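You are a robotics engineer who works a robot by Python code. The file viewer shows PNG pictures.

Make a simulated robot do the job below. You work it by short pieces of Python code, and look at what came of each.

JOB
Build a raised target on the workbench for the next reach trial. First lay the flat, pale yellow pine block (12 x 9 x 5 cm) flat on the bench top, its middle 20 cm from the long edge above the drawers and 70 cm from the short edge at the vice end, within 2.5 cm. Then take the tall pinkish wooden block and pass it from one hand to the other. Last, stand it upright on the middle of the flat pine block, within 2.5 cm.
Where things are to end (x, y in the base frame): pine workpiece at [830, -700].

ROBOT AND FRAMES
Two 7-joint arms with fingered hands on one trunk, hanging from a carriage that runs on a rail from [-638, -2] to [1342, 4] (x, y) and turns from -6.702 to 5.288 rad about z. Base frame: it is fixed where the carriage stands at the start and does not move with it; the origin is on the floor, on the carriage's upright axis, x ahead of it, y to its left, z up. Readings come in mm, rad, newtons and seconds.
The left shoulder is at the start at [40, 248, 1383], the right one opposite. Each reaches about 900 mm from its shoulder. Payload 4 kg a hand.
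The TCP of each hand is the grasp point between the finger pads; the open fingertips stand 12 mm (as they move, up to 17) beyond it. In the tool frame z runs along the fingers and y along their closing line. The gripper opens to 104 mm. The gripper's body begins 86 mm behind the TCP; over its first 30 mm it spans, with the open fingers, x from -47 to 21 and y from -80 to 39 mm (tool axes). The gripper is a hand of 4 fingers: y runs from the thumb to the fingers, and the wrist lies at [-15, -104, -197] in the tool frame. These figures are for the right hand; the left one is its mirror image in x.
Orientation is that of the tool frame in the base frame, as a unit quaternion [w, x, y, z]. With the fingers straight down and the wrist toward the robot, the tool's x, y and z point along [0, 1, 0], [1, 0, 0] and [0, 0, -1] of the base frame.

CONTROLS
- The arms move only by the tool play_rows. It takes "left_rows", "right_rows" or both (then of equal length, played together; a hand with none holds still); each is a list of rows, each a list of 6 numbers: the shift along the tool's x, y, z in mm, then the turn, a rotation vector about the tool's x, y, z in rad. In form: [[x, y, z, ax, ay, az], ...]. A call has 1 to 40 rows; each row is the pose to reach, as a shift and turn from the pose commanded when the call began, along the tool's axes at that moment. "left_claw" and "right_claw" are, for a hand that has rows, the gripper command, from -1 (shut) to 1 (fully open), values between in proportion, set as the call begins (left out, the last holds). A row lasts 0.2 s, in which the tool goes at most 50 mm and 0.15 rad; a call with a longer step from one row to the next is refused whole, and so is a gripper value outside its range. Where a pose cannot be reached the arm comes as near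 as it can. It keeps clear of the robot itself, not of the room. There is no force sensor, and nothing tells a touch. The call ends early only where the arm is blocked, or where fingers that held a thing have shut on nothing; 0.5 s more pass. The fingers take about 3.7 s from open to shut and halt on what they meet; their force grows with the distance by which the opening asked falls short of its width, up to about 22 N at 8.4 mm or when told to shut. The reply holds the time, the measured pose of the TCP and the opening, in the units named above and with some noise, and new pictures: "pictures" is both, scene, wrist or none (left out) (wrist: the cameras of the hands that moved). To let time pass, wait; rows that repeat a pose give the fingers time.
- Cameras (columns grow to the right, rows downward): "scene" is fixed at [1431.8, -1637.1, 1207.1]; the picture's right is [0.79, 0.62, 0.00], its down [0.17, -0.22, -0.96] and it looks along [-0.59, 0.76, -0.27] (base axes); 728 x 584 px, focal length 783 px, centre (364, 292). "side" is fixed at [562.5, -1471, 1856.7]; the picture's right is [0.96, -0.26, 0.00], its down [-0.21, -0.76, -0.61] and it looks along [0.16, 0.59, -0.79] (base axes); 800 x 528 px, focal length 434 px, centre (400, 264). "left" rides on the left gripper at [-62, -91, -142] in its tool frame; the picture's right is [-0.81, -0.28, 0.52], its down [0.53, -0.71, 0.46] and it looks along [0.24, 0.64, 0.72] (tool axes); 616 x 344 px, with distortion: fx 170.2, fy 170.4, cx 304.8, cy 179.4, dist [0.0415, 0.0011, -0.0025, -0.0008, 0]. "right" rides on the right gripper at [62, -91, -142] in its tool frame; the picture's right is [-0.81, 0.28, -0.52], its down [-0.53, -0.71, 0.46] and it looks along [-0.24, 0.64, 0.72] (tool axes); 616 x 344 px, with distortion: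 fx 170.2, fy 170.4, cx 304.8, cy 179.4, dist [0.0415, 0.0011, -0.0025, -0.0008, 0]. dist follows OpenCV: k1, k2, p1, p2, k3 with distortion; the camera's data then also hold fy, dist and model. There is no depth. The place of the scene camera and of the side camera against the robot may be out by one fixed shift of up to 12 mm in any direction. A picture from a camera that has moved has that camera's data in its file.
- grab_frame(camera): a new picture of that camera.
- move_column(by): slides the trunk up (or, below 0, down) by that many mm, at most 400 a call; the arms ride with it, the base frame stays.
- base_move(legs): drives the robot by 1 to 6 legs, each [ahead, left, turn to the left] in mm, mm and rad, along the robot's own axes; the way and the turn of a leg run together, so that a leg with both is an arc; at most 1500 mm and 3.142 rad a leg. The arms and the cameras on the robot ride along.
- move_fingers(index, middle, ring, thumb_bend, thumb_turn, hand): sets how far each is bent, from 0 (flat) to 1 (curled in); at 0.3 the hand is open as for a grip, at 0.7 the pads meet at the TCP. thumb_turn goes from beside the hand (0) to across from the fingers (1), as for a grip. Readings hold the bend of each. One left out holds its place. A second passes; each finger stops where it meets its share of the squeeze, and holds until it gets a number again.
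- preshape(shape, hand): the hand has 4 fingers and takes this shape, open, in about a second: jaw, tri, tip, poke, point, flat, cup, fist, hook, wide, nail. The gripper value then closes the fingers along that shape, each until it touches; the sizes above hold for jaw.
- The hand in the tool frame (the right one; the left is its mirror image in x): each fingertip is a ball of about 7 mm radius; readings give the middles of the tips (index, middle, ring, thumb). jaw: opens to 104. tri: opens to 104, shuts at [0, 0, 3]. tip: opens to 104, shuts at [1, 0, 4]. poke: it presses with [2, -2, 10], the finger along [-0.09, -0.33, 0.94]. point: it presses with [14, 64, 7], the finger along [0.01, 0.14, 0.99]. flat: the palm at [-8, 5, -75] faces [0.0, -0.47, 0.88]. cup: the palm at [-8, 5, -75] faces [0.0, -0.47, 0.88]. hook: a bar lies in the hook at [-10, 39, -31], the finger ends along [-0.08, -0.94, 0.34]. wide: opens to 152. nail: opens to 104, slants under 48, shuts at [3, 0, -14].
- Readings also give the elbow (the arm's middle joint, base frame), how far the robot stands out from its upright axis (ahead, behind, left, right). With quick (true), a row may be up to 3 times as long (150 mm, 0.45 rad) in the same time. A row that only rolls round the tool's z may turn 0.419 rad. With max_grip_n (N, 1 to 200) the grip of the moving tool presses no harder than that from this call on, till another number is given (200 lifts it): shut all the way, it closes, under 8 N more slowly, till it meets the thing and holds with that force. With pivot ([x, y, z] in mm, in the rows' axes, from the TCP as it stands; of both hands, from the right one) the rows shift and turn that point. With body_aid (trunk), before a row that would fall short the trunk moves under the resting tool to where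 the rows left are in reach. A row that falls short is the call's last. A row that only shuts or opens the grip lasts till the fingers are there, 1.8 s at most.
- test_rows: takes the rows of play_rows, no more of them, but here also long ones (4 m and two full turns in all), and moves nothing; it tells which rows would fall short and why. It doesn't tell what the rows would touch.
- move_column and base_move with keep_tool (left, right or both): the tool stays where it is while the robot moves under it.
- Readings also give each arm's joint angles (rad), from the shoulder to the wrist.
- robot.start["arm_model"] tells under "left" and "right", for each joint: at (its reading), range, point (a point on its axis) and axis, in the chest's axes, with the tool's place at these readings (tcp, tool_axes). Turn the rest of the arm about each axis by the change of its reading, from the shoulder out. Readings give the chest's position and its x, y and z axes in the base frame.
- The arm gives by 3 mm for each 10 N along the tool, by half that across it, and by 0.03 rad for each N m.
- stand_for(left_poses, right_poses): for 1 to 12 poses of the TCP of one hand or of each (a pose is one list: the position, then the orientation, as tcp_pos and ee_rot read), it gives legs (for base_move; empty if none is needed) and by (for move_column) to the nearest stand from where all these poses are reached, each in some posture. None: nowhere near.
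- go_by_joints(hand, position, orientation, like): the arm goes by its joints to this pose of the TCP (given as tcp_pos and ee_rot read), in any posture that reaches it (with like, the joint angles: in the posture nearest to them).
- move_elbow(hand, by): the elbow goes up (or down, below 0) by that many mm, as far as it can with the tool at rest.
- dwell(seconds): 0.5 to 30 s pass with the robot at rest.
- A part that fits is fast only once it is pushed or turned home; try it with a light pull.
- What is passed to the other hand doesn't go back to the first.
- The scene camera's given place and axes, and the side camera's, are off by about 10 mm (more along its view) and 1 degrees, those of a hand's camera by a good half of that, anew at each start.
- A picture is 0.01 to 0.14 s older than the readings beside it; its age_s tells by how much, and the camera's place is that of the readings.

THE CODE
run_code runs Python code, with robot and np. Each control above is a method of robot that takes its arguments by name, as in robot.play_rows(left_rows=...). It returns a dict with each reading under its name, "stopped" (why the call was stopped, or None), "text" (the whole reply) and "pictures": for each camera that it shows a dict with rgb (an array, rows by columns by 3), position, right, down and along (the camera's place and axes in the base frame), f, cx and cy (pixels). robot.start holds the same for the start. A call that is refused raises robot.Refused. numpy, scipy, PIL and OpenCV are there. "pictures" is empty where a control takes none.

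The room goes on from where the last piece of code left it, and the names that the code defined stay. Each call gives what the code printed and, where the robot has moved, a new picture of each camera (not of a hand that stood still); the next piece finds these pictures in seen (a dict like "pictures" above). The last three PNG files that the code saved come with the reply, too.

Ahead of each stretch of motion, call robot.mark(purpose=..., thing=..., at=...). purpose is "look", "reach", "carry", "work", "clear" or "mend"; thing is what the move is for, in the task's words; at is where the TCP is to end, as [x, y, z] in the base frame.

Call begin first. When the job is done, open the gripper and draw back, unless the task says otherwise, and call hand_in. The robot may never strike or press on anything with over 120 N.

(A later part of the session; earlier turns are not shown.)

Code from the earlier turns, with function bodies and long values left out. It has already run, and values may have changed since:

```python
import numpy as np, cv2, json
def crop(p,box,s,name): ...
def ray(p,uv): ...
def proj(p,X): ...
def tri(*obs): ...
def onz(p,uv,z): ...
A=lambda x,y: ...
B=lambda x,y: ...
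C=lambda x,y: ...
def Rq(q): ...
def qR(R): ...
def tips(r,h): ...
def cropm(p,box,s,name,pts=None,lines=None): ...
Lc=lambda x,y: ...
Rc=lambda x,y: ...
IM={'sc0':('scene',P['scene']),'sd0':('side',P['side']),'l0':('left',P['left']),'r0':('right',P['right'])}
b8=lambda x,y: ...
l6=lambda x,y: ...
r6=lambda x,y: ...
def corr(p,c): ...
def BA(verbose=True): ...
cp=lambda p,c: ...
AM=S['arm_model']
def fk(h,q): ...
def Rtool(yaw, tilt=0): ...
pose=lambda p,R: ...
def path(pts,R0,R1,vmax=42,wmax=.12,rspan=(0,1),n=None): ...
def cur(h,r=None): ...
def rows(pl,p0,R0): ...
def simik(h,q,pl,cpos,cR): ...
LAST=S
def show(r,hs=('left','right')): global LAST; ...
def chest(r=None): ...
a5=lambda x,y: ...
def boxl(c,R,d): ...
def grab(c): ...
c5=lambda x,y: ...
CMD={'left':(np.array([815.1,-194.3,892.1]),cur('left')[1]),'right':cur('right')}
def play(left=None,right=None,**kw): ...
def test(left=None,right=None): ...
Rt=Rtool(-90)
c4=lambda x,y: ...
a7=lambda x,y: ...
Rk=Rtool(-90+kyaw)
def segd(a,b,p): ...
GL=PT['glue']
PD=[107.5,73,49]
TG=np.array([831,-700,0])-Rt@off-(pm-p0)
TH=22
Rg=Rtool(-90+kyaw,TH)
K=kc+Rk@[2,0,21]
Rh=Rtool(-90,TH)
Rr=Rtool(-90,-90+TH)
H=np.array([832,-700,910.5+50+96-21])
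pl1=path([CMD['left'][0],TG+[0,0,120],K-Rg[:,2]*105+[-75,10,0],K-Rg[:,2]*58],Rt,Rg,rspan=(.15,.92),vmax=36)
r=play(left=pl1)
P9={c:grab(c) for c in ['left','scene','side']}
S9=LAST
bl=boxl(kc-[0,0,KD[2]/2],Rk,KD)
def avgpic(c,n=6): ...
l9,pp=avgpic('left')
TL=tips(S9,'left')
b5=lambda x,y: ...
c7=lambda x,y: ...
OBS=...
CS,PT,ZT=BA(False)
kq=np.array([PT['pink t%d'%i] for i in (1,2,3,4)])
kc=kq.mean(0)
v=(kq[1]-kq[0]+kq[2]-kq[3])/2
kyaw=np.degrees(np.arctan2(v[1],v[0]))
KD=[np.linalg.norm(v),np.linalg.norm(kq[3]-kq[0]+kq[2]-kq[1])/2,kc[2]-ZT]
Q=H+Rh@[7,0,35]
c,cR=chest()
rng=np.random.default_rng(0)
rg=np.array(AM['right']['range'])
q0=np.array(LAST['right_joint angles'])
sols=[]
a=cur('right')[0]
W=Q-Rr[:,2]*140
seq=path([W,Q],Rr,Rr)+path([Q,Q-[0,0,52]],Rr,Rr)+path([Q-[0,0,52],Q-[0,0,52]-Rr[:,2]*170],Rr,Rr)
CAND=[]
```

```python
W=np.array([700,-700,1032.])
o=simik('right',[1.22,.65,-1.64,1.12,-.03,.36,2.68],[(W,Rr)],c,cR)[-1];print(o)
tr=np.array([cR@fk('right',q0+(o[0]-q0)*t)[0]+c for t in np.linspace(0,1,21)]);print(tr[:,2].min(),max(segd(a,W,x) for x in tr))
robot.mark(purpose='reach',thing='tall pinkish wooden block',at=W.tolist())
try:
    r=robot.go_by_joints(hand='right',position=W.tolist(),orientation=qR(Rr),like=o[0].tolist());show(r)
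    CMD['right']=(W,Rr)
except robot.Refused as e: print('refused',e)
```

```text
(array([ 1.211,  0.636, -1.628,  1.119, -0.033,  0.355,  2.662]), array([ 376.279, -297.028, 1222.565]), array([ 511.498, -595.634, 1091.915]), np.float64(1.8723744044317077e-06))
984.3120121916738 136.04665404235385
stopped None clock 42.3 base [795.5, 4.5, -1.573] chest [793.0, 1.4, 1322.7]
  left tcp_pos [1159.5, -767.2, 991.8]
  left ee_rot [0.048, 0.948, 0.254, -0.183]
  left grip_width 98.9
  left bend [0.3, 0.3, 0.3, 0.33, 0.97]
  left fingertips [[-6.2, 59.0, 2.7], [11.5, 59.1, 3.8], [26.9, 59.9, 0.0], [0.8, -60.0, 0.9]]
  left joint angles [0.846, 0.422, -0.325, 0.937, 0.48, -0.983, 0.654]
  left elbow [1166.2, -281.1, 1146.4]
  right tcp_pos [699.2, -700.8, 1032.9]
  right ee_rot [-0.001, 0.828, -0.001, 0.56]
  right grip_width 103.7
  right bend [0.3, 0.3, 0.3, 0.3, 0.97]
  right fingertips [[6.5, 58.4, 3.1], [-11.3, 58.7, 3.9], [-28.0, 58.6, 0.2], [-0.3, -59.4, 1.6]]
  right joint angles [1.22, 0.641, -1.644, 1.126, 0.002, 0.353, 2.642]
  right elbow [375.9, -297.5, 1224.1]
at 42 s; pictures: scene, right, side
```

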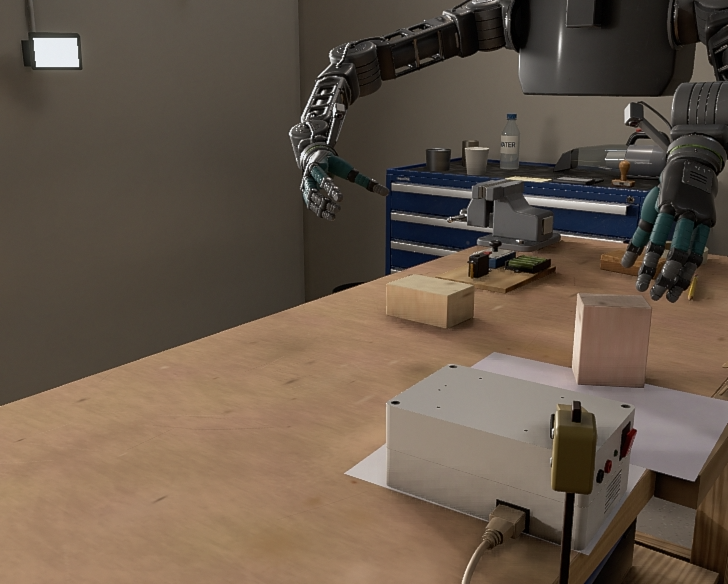

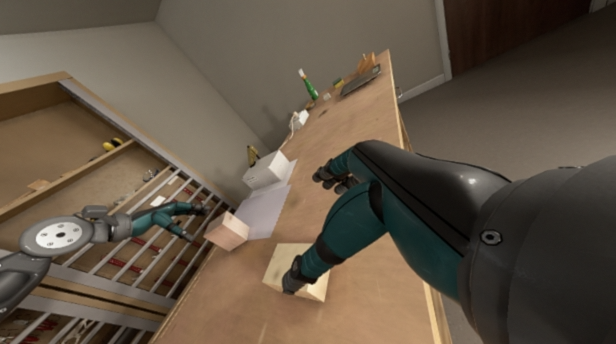

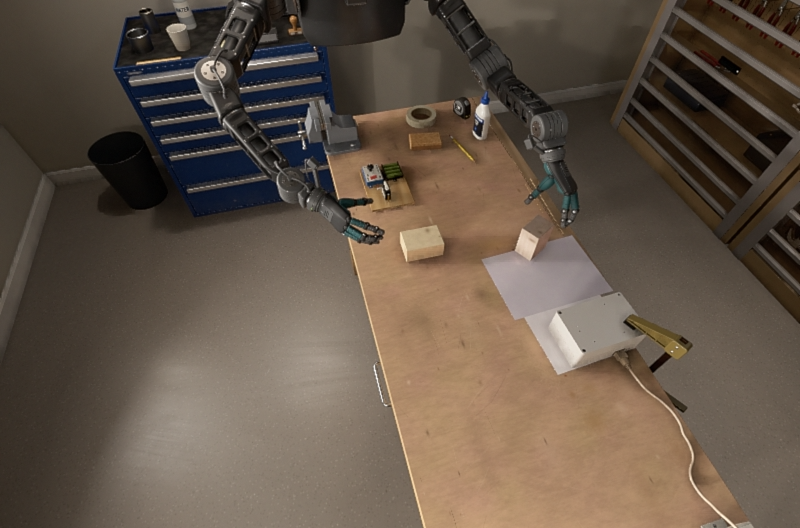

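```python
P10=dict(seen);S10=LAST
for D in (45,35,30,22,10):
    Q=H+Rh@[7,0,D];print('D',D,Q)
    test(left=[(H,Rh),(H,Rh),(H,Rh)],right=[CMD['right'],(Q-Rr[:,2]*60,Rr),(Q,Rr)])
Q=H+Rh@[7,0,35]
test(right=[(Q,Rr),(Q-[0,0,55],Rr)])
bl=boxl(kc-[0,0,KD[2]/2],Rtool(-90+kyaw),KD)+boxl([830,-699,ZT+24.5],Rt,PD)
cropm(cp(P10['right'],'right'),(160,160,380,320),5,'a.png',np.vstack([tips(LAST,'left'),tips(LAST,'right')]),bl)
cropm(cp(P10['scene'],'scene'),(280,130,500,340),5,'b.png',tips(LAST,'right'),bl)
cropm(cp(P10['side'],'side'),(310,170,460,280),7,'c.png',tips(LAST,'right'),bl)
```

```text
D 45 [ 821.633 -700.     991.154]
every row is in reach
left fingertips at the last pose, as now bent (base frame): [[826.0, -758.0, 1035.0], [842.0, -758.0, 1028.0], [858.0, -759.0, 1026.0], [833.0, -639.0, 1035.0]]
right fingertips at the last pose, as now bent (base frame): [[827.0, -758.0, 996.0], [821.0, -759.0, 979.0], [811.0, -759.0, 965.0], [824.0, -641.0, 990.0]]
D 35 [ 825.379 -700.    1000.426]
every row is in reach
left fingertips at the last pose, as now bent (base frame): [[826.0, -758.0, 1035.0], [842.0, -758.0, 1028.0], [858.0, -759.0, 1026.0], [833.0, -639.0, 1035.0]]
right fingertips at the last pose, as now bent (base frame): [[830.0, -758.0, 1005.0], [825.0, -759.0, 989.0], [815.0, -759.0, 974.0], [827.0, -641.0, 1000.0]]
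D 30 [ 827.252 -700.    1005.062]
every row is in reach
left fingertips at the last pose, as now bent (base frame): [[826.0, -758.0, 1035.0], [842.0, -758.0, 1028.0], [858.0, -759.0, 1026.0], [833.0, -639.0, 1035.0]]
right fingertips at the last pose, as now bent (base frame): [[832.0, -758.0, 1009.0], [827.0, -759.0, 993.0], [817.0, -759.0, 979.0], [829.0, -641.0, 1004.0]]
D 22 [ 830.249 -700.    1012.48 ]
every row is in reach
left fingertips at the last pose, as now bent (base frame): [[826.0, -758.0, 1035.0], [842.0, -758.0, 1028.0], [858.0, -759.0, 1026.0], [833.0, -639.0, 1035.0]]
right fingertips at the last pose, as now bent (base frame): [[835.0, -758.0, 1017.0], [830.0, -759.0, 1001.0], [820.0, -759.0, 987.0], [832.0, -641.0, 1012.0]]
D 10 [ 834.744 -700.    1023.606]
every row is in reach
left fingertips at the last pose, as now bent (base frame): [[826.0, -758.0, 1035.0], [842.0, -758.0, 1028.0], [858.0, -759.0, 1026.0], [833.0, -639.0, 1035.0]]
right fingertips at the last pose, as now bent (base frame): [[840.0, -758.0, 1028.0], [834.0, -759.0, 1012.0], [824.0, -759.0, 998.0], [837.0, -641.0, 1023.0]]
every row is in reach
right fingertips at the last pose, as now bent (base frame): [[830.0, -758.0, 950.0], [825.0, -759.0, 934.0], [815.0, -759.0, 919.0], [827.0, -641.0, 945.0]]
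at 42 s; pictures: scene, side, a.png, b.png, c.png
```

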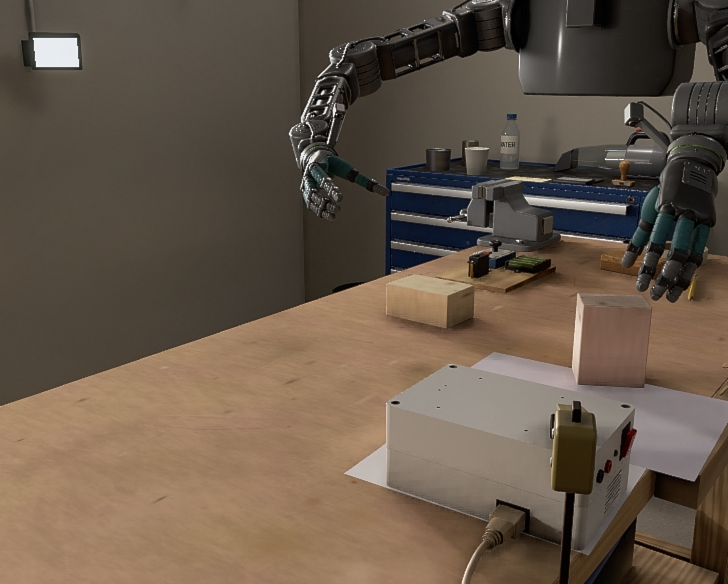

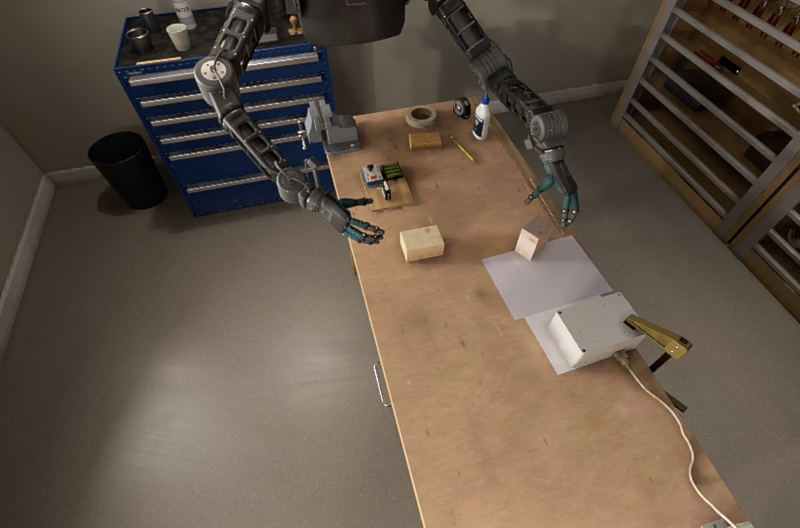

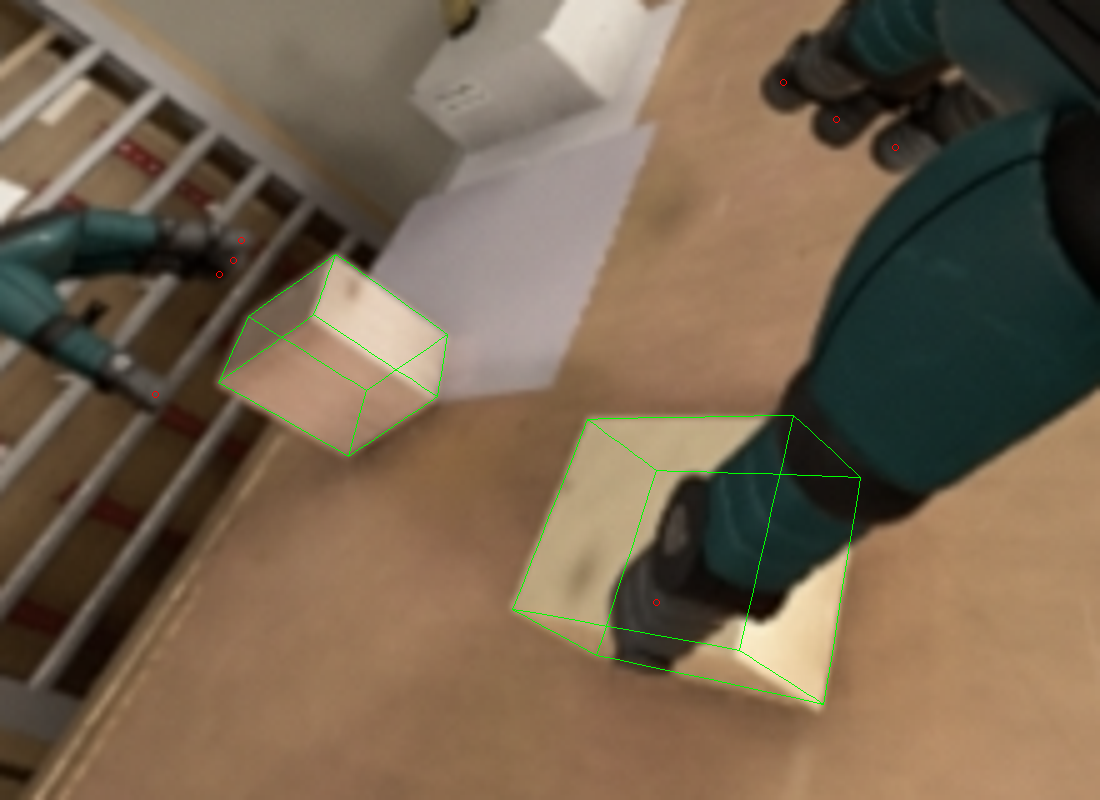

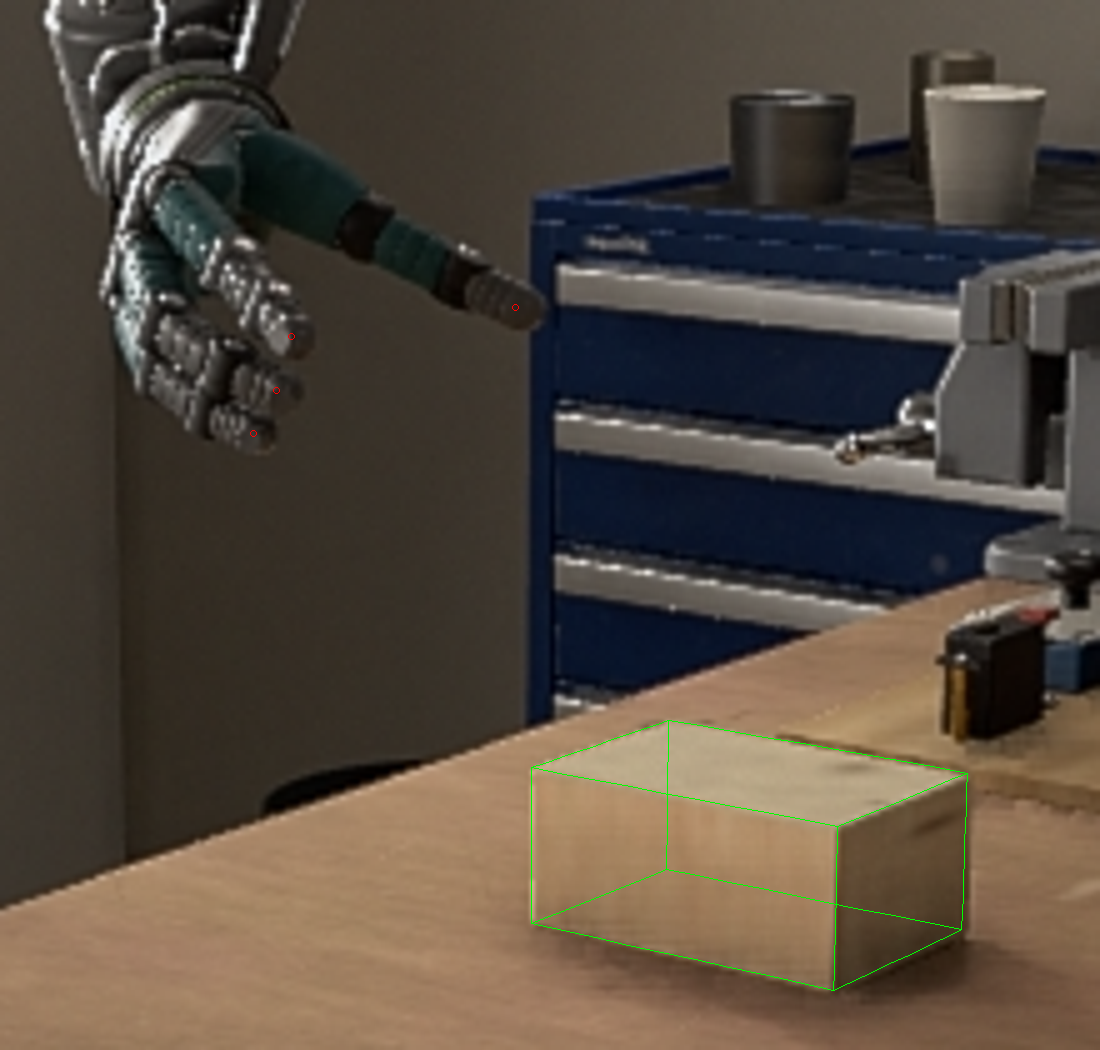

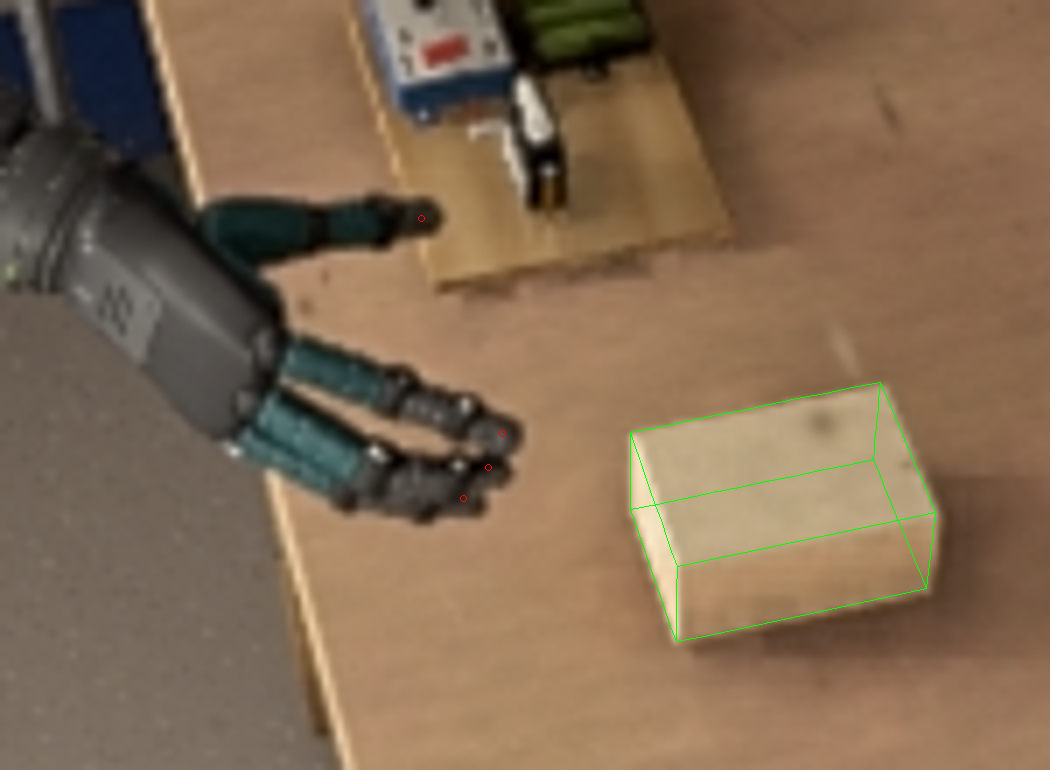

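```python
CMD['left']=(np.array([1159.0,-767.6,991.5]),CMD['left'][1]);print(qR(CMD['left'][1]))
Rk=Rtool(-90+kyaw);Rg=Rtool(-90+kyaw,TH);K=kc+Rk@[1,0,21]
robot.mark(purpose='reach',thing='tall pinkish wooden block',at=K.tolist())
p0,R0=CMD['left']
r=play(left=path([p0,K-Rg[:,2]*28,K],R0,Rg,vmax=15),left_claw=.6)
if r['stopped'] is None:
    r=play(left=[CMD['left']],left_claw=-1)
P11={c:grab(c) for c in ['left','scene','side']};S11=LAST
bl=boxl(kc-[0,0,KD[2]/2],Rk,KD)
cropm(cp(P11['left'],'left'),(240,110,460,320),4,'a.png',tips(r,'left'),bl)
cropm(cp(P11['scene'],'scene'),(530,200,728,400),5,'b.png',tips(r,'left'),bl)
cropm(cp(P11['side'],'side'),(480,160,620,280),7,'c.png',tips(r,'left'),bl)
```

```text
[0.04941436881810082, 0.9481385538066561, 0.25421488954979865, -0.18429946519432716]
stopped None clock 44.0 base [795.5, 4.5, -1.573] chest [793.1, 1.3, 1322.7]
  left tcp_pos [1139.3, -781.1, 937.0]
  left ee_rot [0.049, 0.948, 0.256, -0.183]
  left grip_width 80.8
  left bend [0.38, 0.38, 0.38, 0.4, 0.98]
  left fingertips [[-6.3, 48.0, 4.5], [11.0, 49.4, 3.2], [27.0, 49.8, -0.2], [-0.1, -48.8, 2.9]]
  left joint angles [0.888, 0.33, -0.349, 0.716, 0.438, -0.82, 0.644]
  left elbow [1135.0, -296.3, 1147.6]
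["left joints allow a turn about the tool's z of: [0.524, -0.524]"]
stopped None clock 45.9 base [795.4, 4.5, -1.573] chest [793.0, 1.2, 1322.7]
  left tcp_pos [1139.0, -781.3, 937.0]
  left ee_rot [0.049, 0.948, 0.256, -0.183]
  left grip_width 46.4
  left bend [0.51, 0.51, 0.51, 0.55, 1.0]
  left fingertips [[-4.5, 31.8, 4.0], [10.8, 32.1, 3.3], [28.5, 31.8, 0.3], [-1.7, -31.2, 4.1]]
  left joint angles [0.888, 0.33, -0.349, 0.717, 0.438, -0.82, 0.644]
  left elbow [1135.0, -296.3, 1147.6]
["left joints allow a turn about the tool's z of: [0.524, -0.524]"]
at 46 s; pictures: scene, left, side, a.png, b.png, c.png
```

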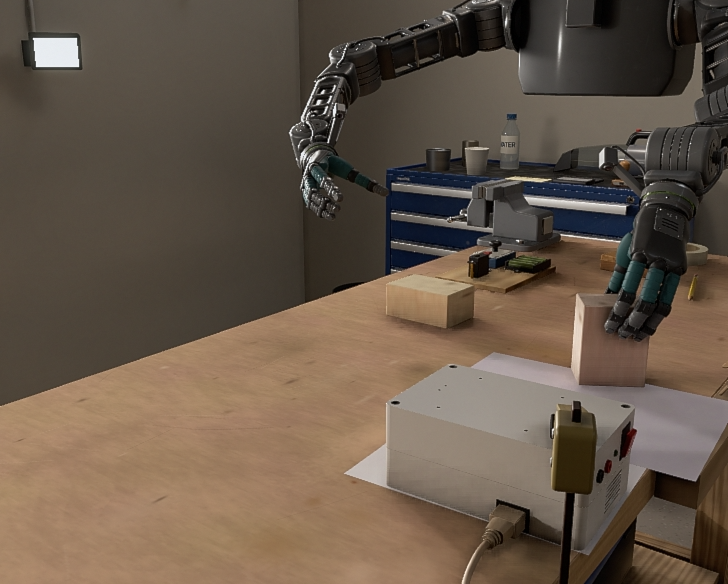

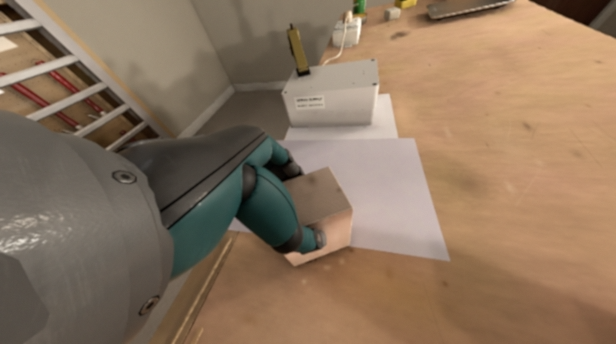

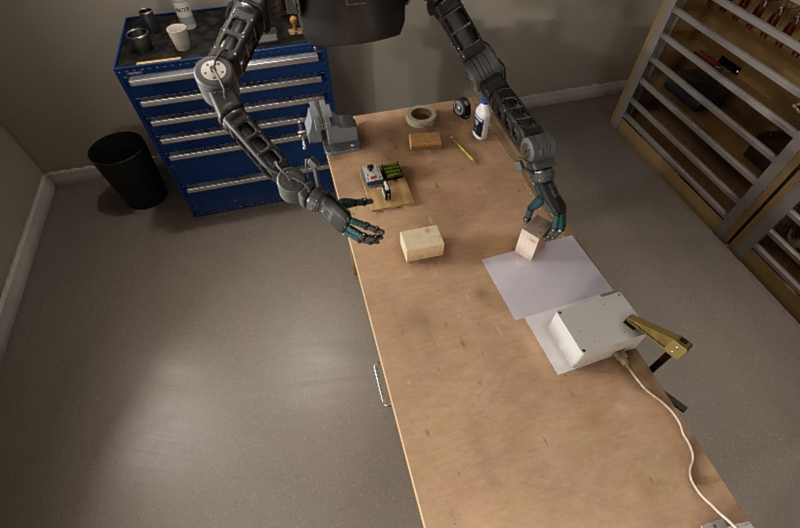

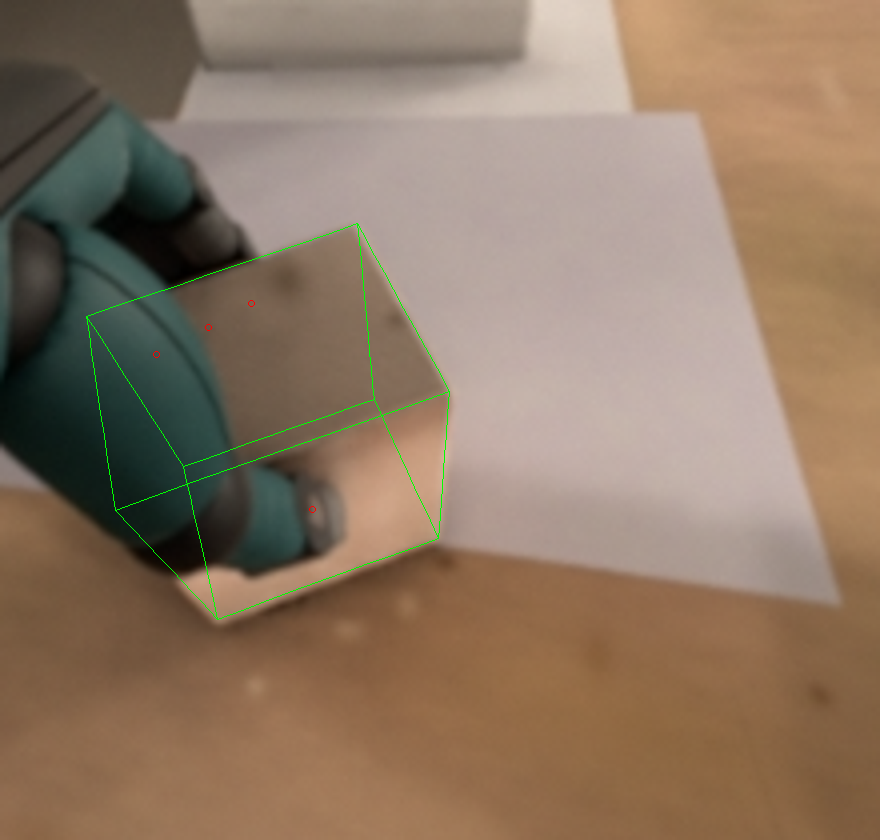

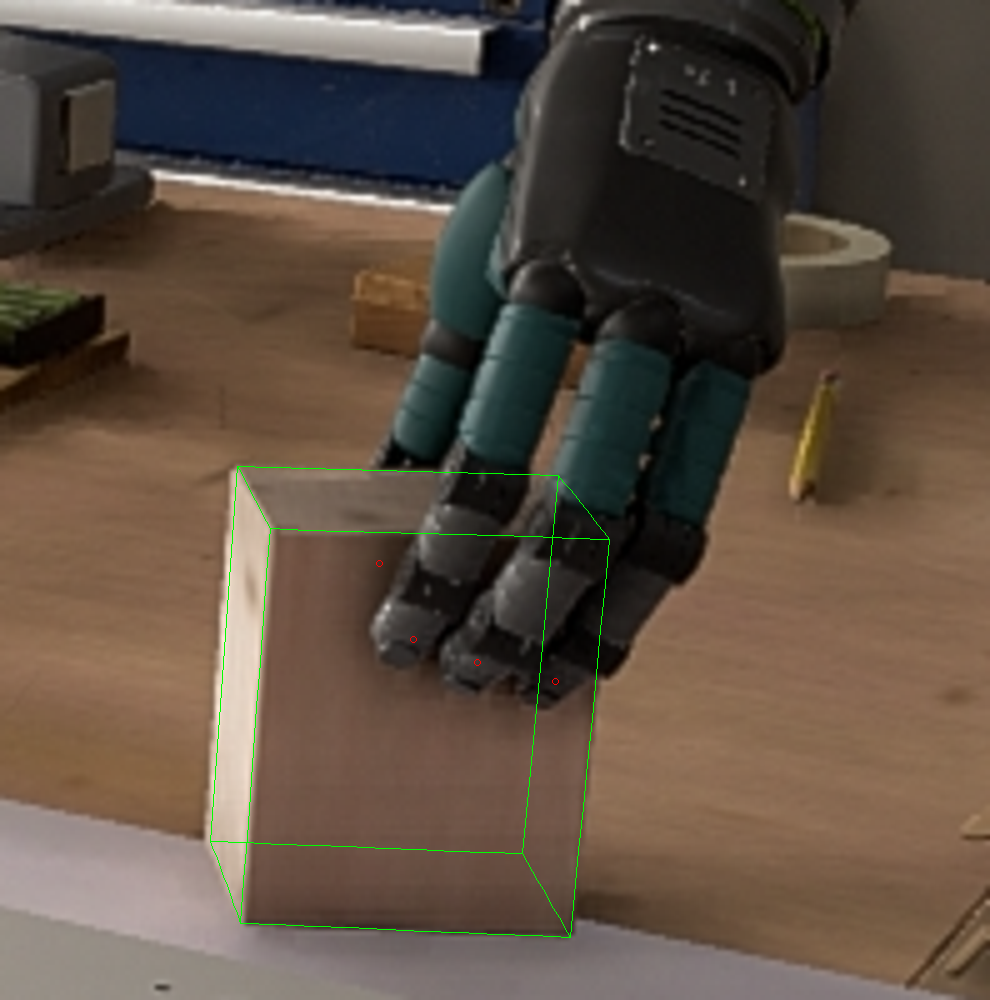

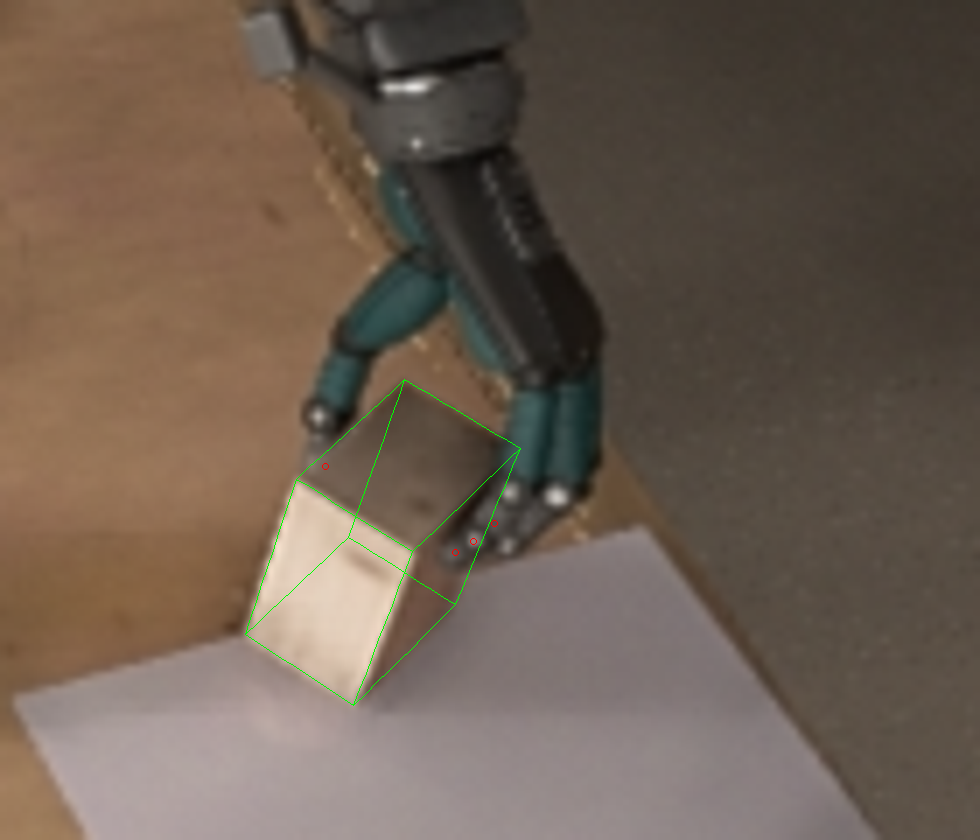

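```python
pm,Rm=cur('left');kcen=kc-[0,0,KD[2]/2];offL=Rm.T@(kcen-pm);RelL=Rm.T@Rk;print(offL)
PC=np.array([830.3,-699.5,ZT+48.8])
HB=PC+[0,0,40+KD[2]/2];H=HB-Rh@offL;print(H)
robot.mark(purpose='carry',thing='tall pinkish wooden block',at=H.tolist())
p0,R0=CMD['left'];M=p0+(H-p0)*.3;M[2]=p0[2]+27;RM=Rtool(-90+kyaw*.7,TH)
pl=path([p0,p0+[0,0,28],M],R0,RM,rspan=(.15,1),vmax=17);print(len(pl))
r=play(left=pl)
P12={c:grab(c) for c in ['left','scene','side']}
p,R=cur('left');bl=boxl(p+R@offL,R@RelL,KD)
cropm(cp(P12['left'],'left'),(240,110,460,320),4,'a.png',tips(r,'left'),bl)
cropm(cp(P12['scene'],'scene'),(460,170,660,370),5,'b.png',tips(r,'left'),bl)
```

```text
[ 8.756  0.136 25.287]
[ 831.654 -699.364 1025.796]
8
stopped None clock 48.1 base [795.5, 4.5, -1.573] chest [793.0, 1.4, 1322.7]
  left tcp_pos [1045.9, -756.4, 962.5]
  left ee_rot [0.033, 0.965, 0.181, -0.188]
  left grip_width 45.7
  left bend [0.51, 0.51, 0.51, 0.55, 1.0]
  left fingertips [[-4.5, 31.8, 4.0], [10.8, 32.1, 3.3], [27.9, 33.0, -0.1], [-0.5, -31.8, 3.2]]
  left joint angles [0.778, 0.305, -0.38, 1.026, 0.436, -0.977, 0.663]
  left elbow [1128.7, -278.1, 1121.6]
["left joints allow a turn about the tool's z of: [1.047, -1.047]"]
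at 48 s; pictures: scene, left, side, a.png, b.png
```

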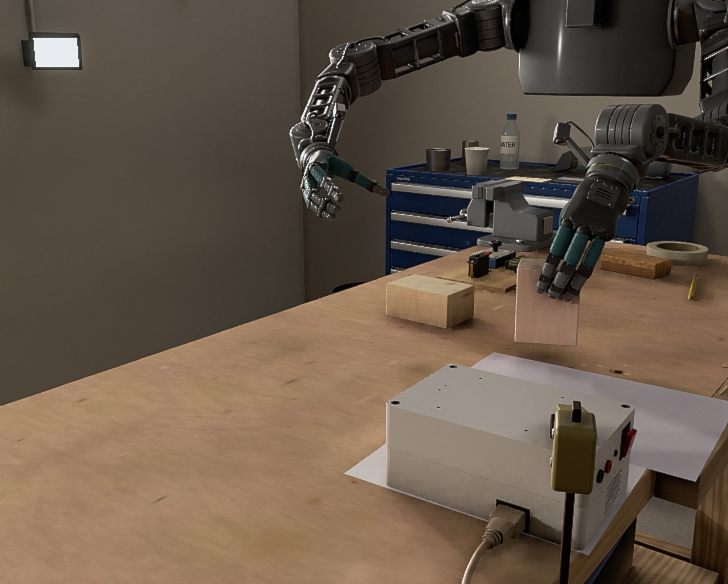

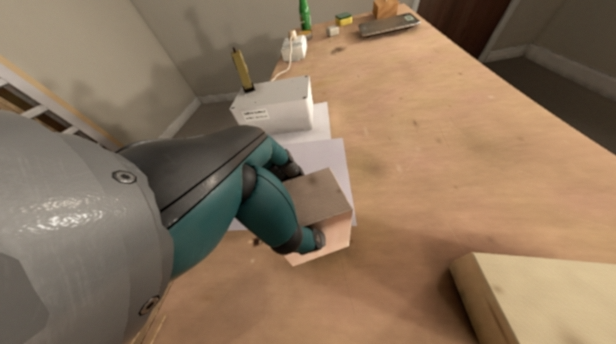

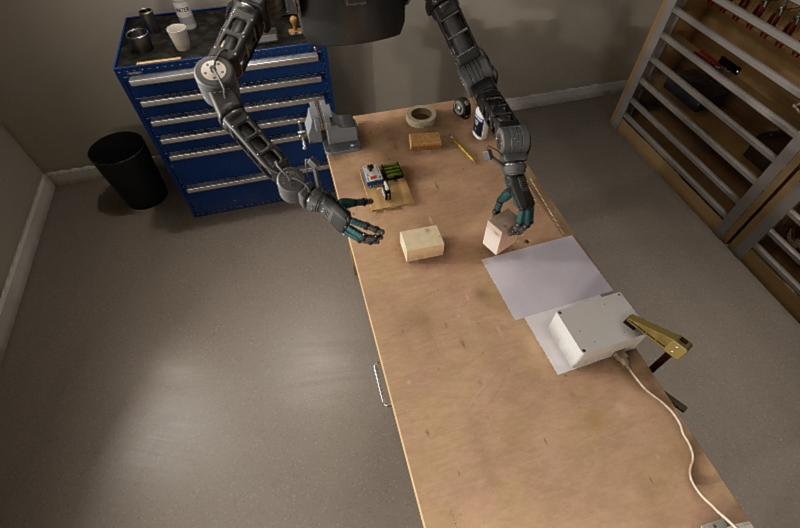

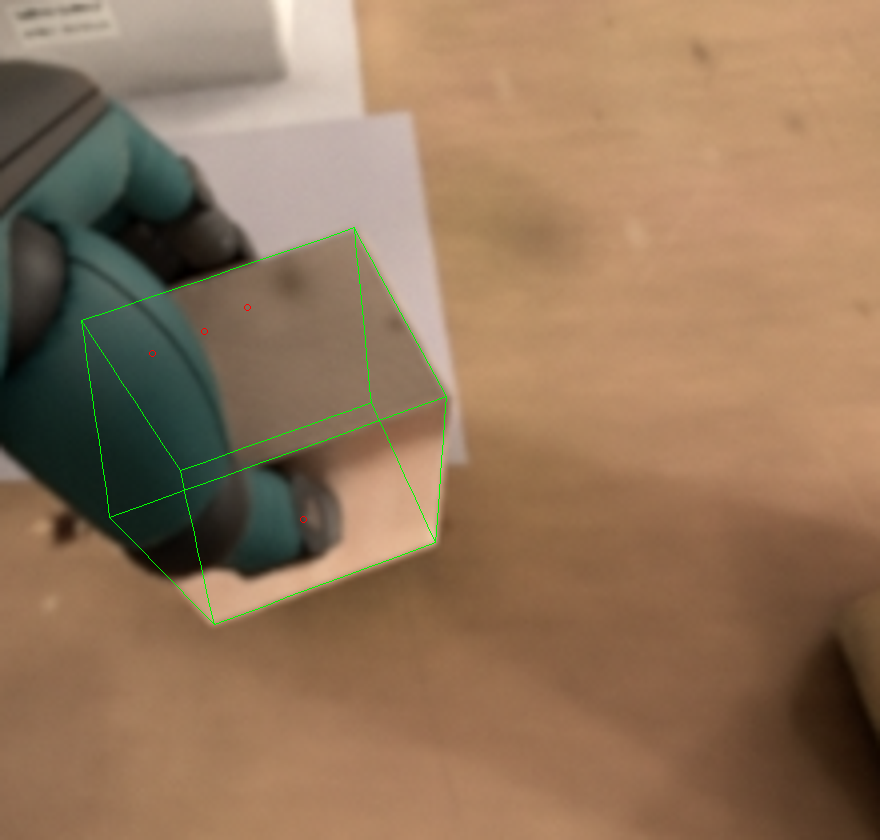

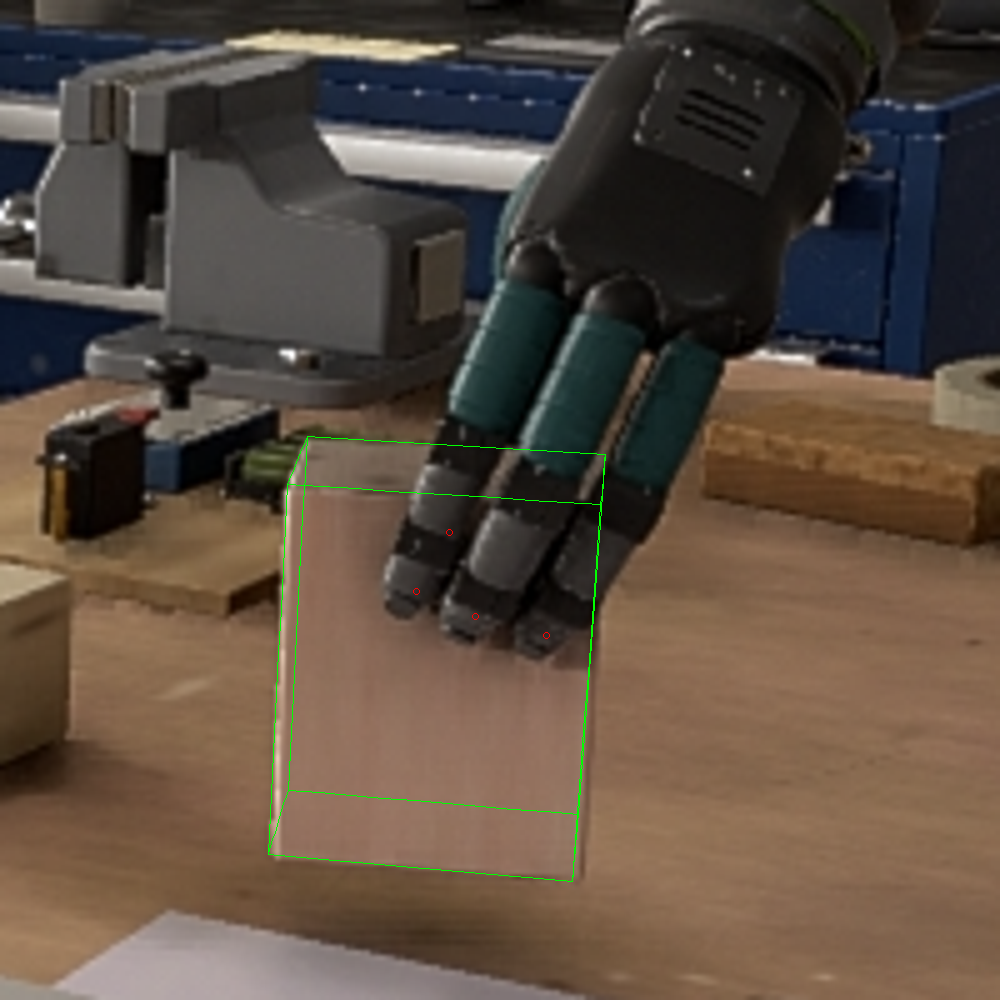

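```python
p0,R0=CMD['left'];Q=H+Rh@[8,0,34]
pl=path([p0,p0+(H-p0)*.35+[0,0,25],H+[55,-8,0],H],R0,Rh,vmax=24);n=len(pl);print(n)
sh=c+cR@[40,248.3,0]
print([round(min(segd(sh,o[1],GL),segd(o[1],o[2],GL))) for o in simik('left',LAST['left_joint angles'],pl,c,cR)])
pr=path([CMD['right'][0],Q-Rr[:,2]*92,Q-Rr[:,2]*62],Rr,Rr,n=n)
r=play(left=pl,right=pr,right_claw=.7)
P13={c_:grab(c_) for c_ in ['left','right','scene','side']};S13=LAST
p,R=cur('left');bl=boxl(p+R@offL,R@RelL,KD);T=np.vstack([tips(r,'left'),tips(r,'right')])
cropm(cp(P13['left'],'left'),(240,110,460,320),4,'a.png',T,bl)
cropm(cp(P13['scene'],'scene'),(320,130,520,340),5,'b.png',T,bl)
cropm(cp(P13['side'],'side'),(340,140,480,270),7,'c.png',T,bl)
```

```text
13
[111, 111, 111, 112, 114, 117, 120, 125, 131, 138, 146, 151, 153]
stopped None clock 51.1 base [795.4, 4.5, -1.573] chest [794.3, 2.0, 1323.7]
  left tcp_pos [830.3, -699.3, 1025.8]
  left ee_rot [-0.001, 0.982, 0.001, -0.189]
  left grip_width 45.7
  left bend [0.51, 0.51, 0.51, 0.55, 1.0]
  left fingertips [[-4.5, 31.8, 4.0], [10.8, 32.1, 3.3], [27.9, 33.0, -0.1], [-0.5, -31.8, 3.2]]
  left joint angles [0.853, 0.211, -0.684, 1.258, 0.562, -1.121, 0.716]
  left elbow [1093.1, -293.0, 1128.7]
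  right tcp_pos [767.8, -700.0, 1014.2]
  right ee_rot [0.001, 0.83, 0.0, 0.558]
  right grip_width 89.4
  right bend [0.36, 0.36, 0.36, 0.36, 0.98]
  right fingertips [[6.5, 51.1, 4.4], [-10.8, 51.1, 4.0], [-27.0, 52.5, 0.6], [-0.9, -51.3, 2.7]]
  right joint angles [1.178, 0.508, -1.621, 1.086, 0.009, 0.255, 2.601]
  right elbow [411.5, -311.1, 1209.0]
["left joints allow a turn about the tool's z of: [1.396, -1.396]", "right joints allow a turn about the tool's z of: [0.349, -0.698]"]
at 51 s; pictures: scene, right, left, side, a.png, b.png, c.png
```

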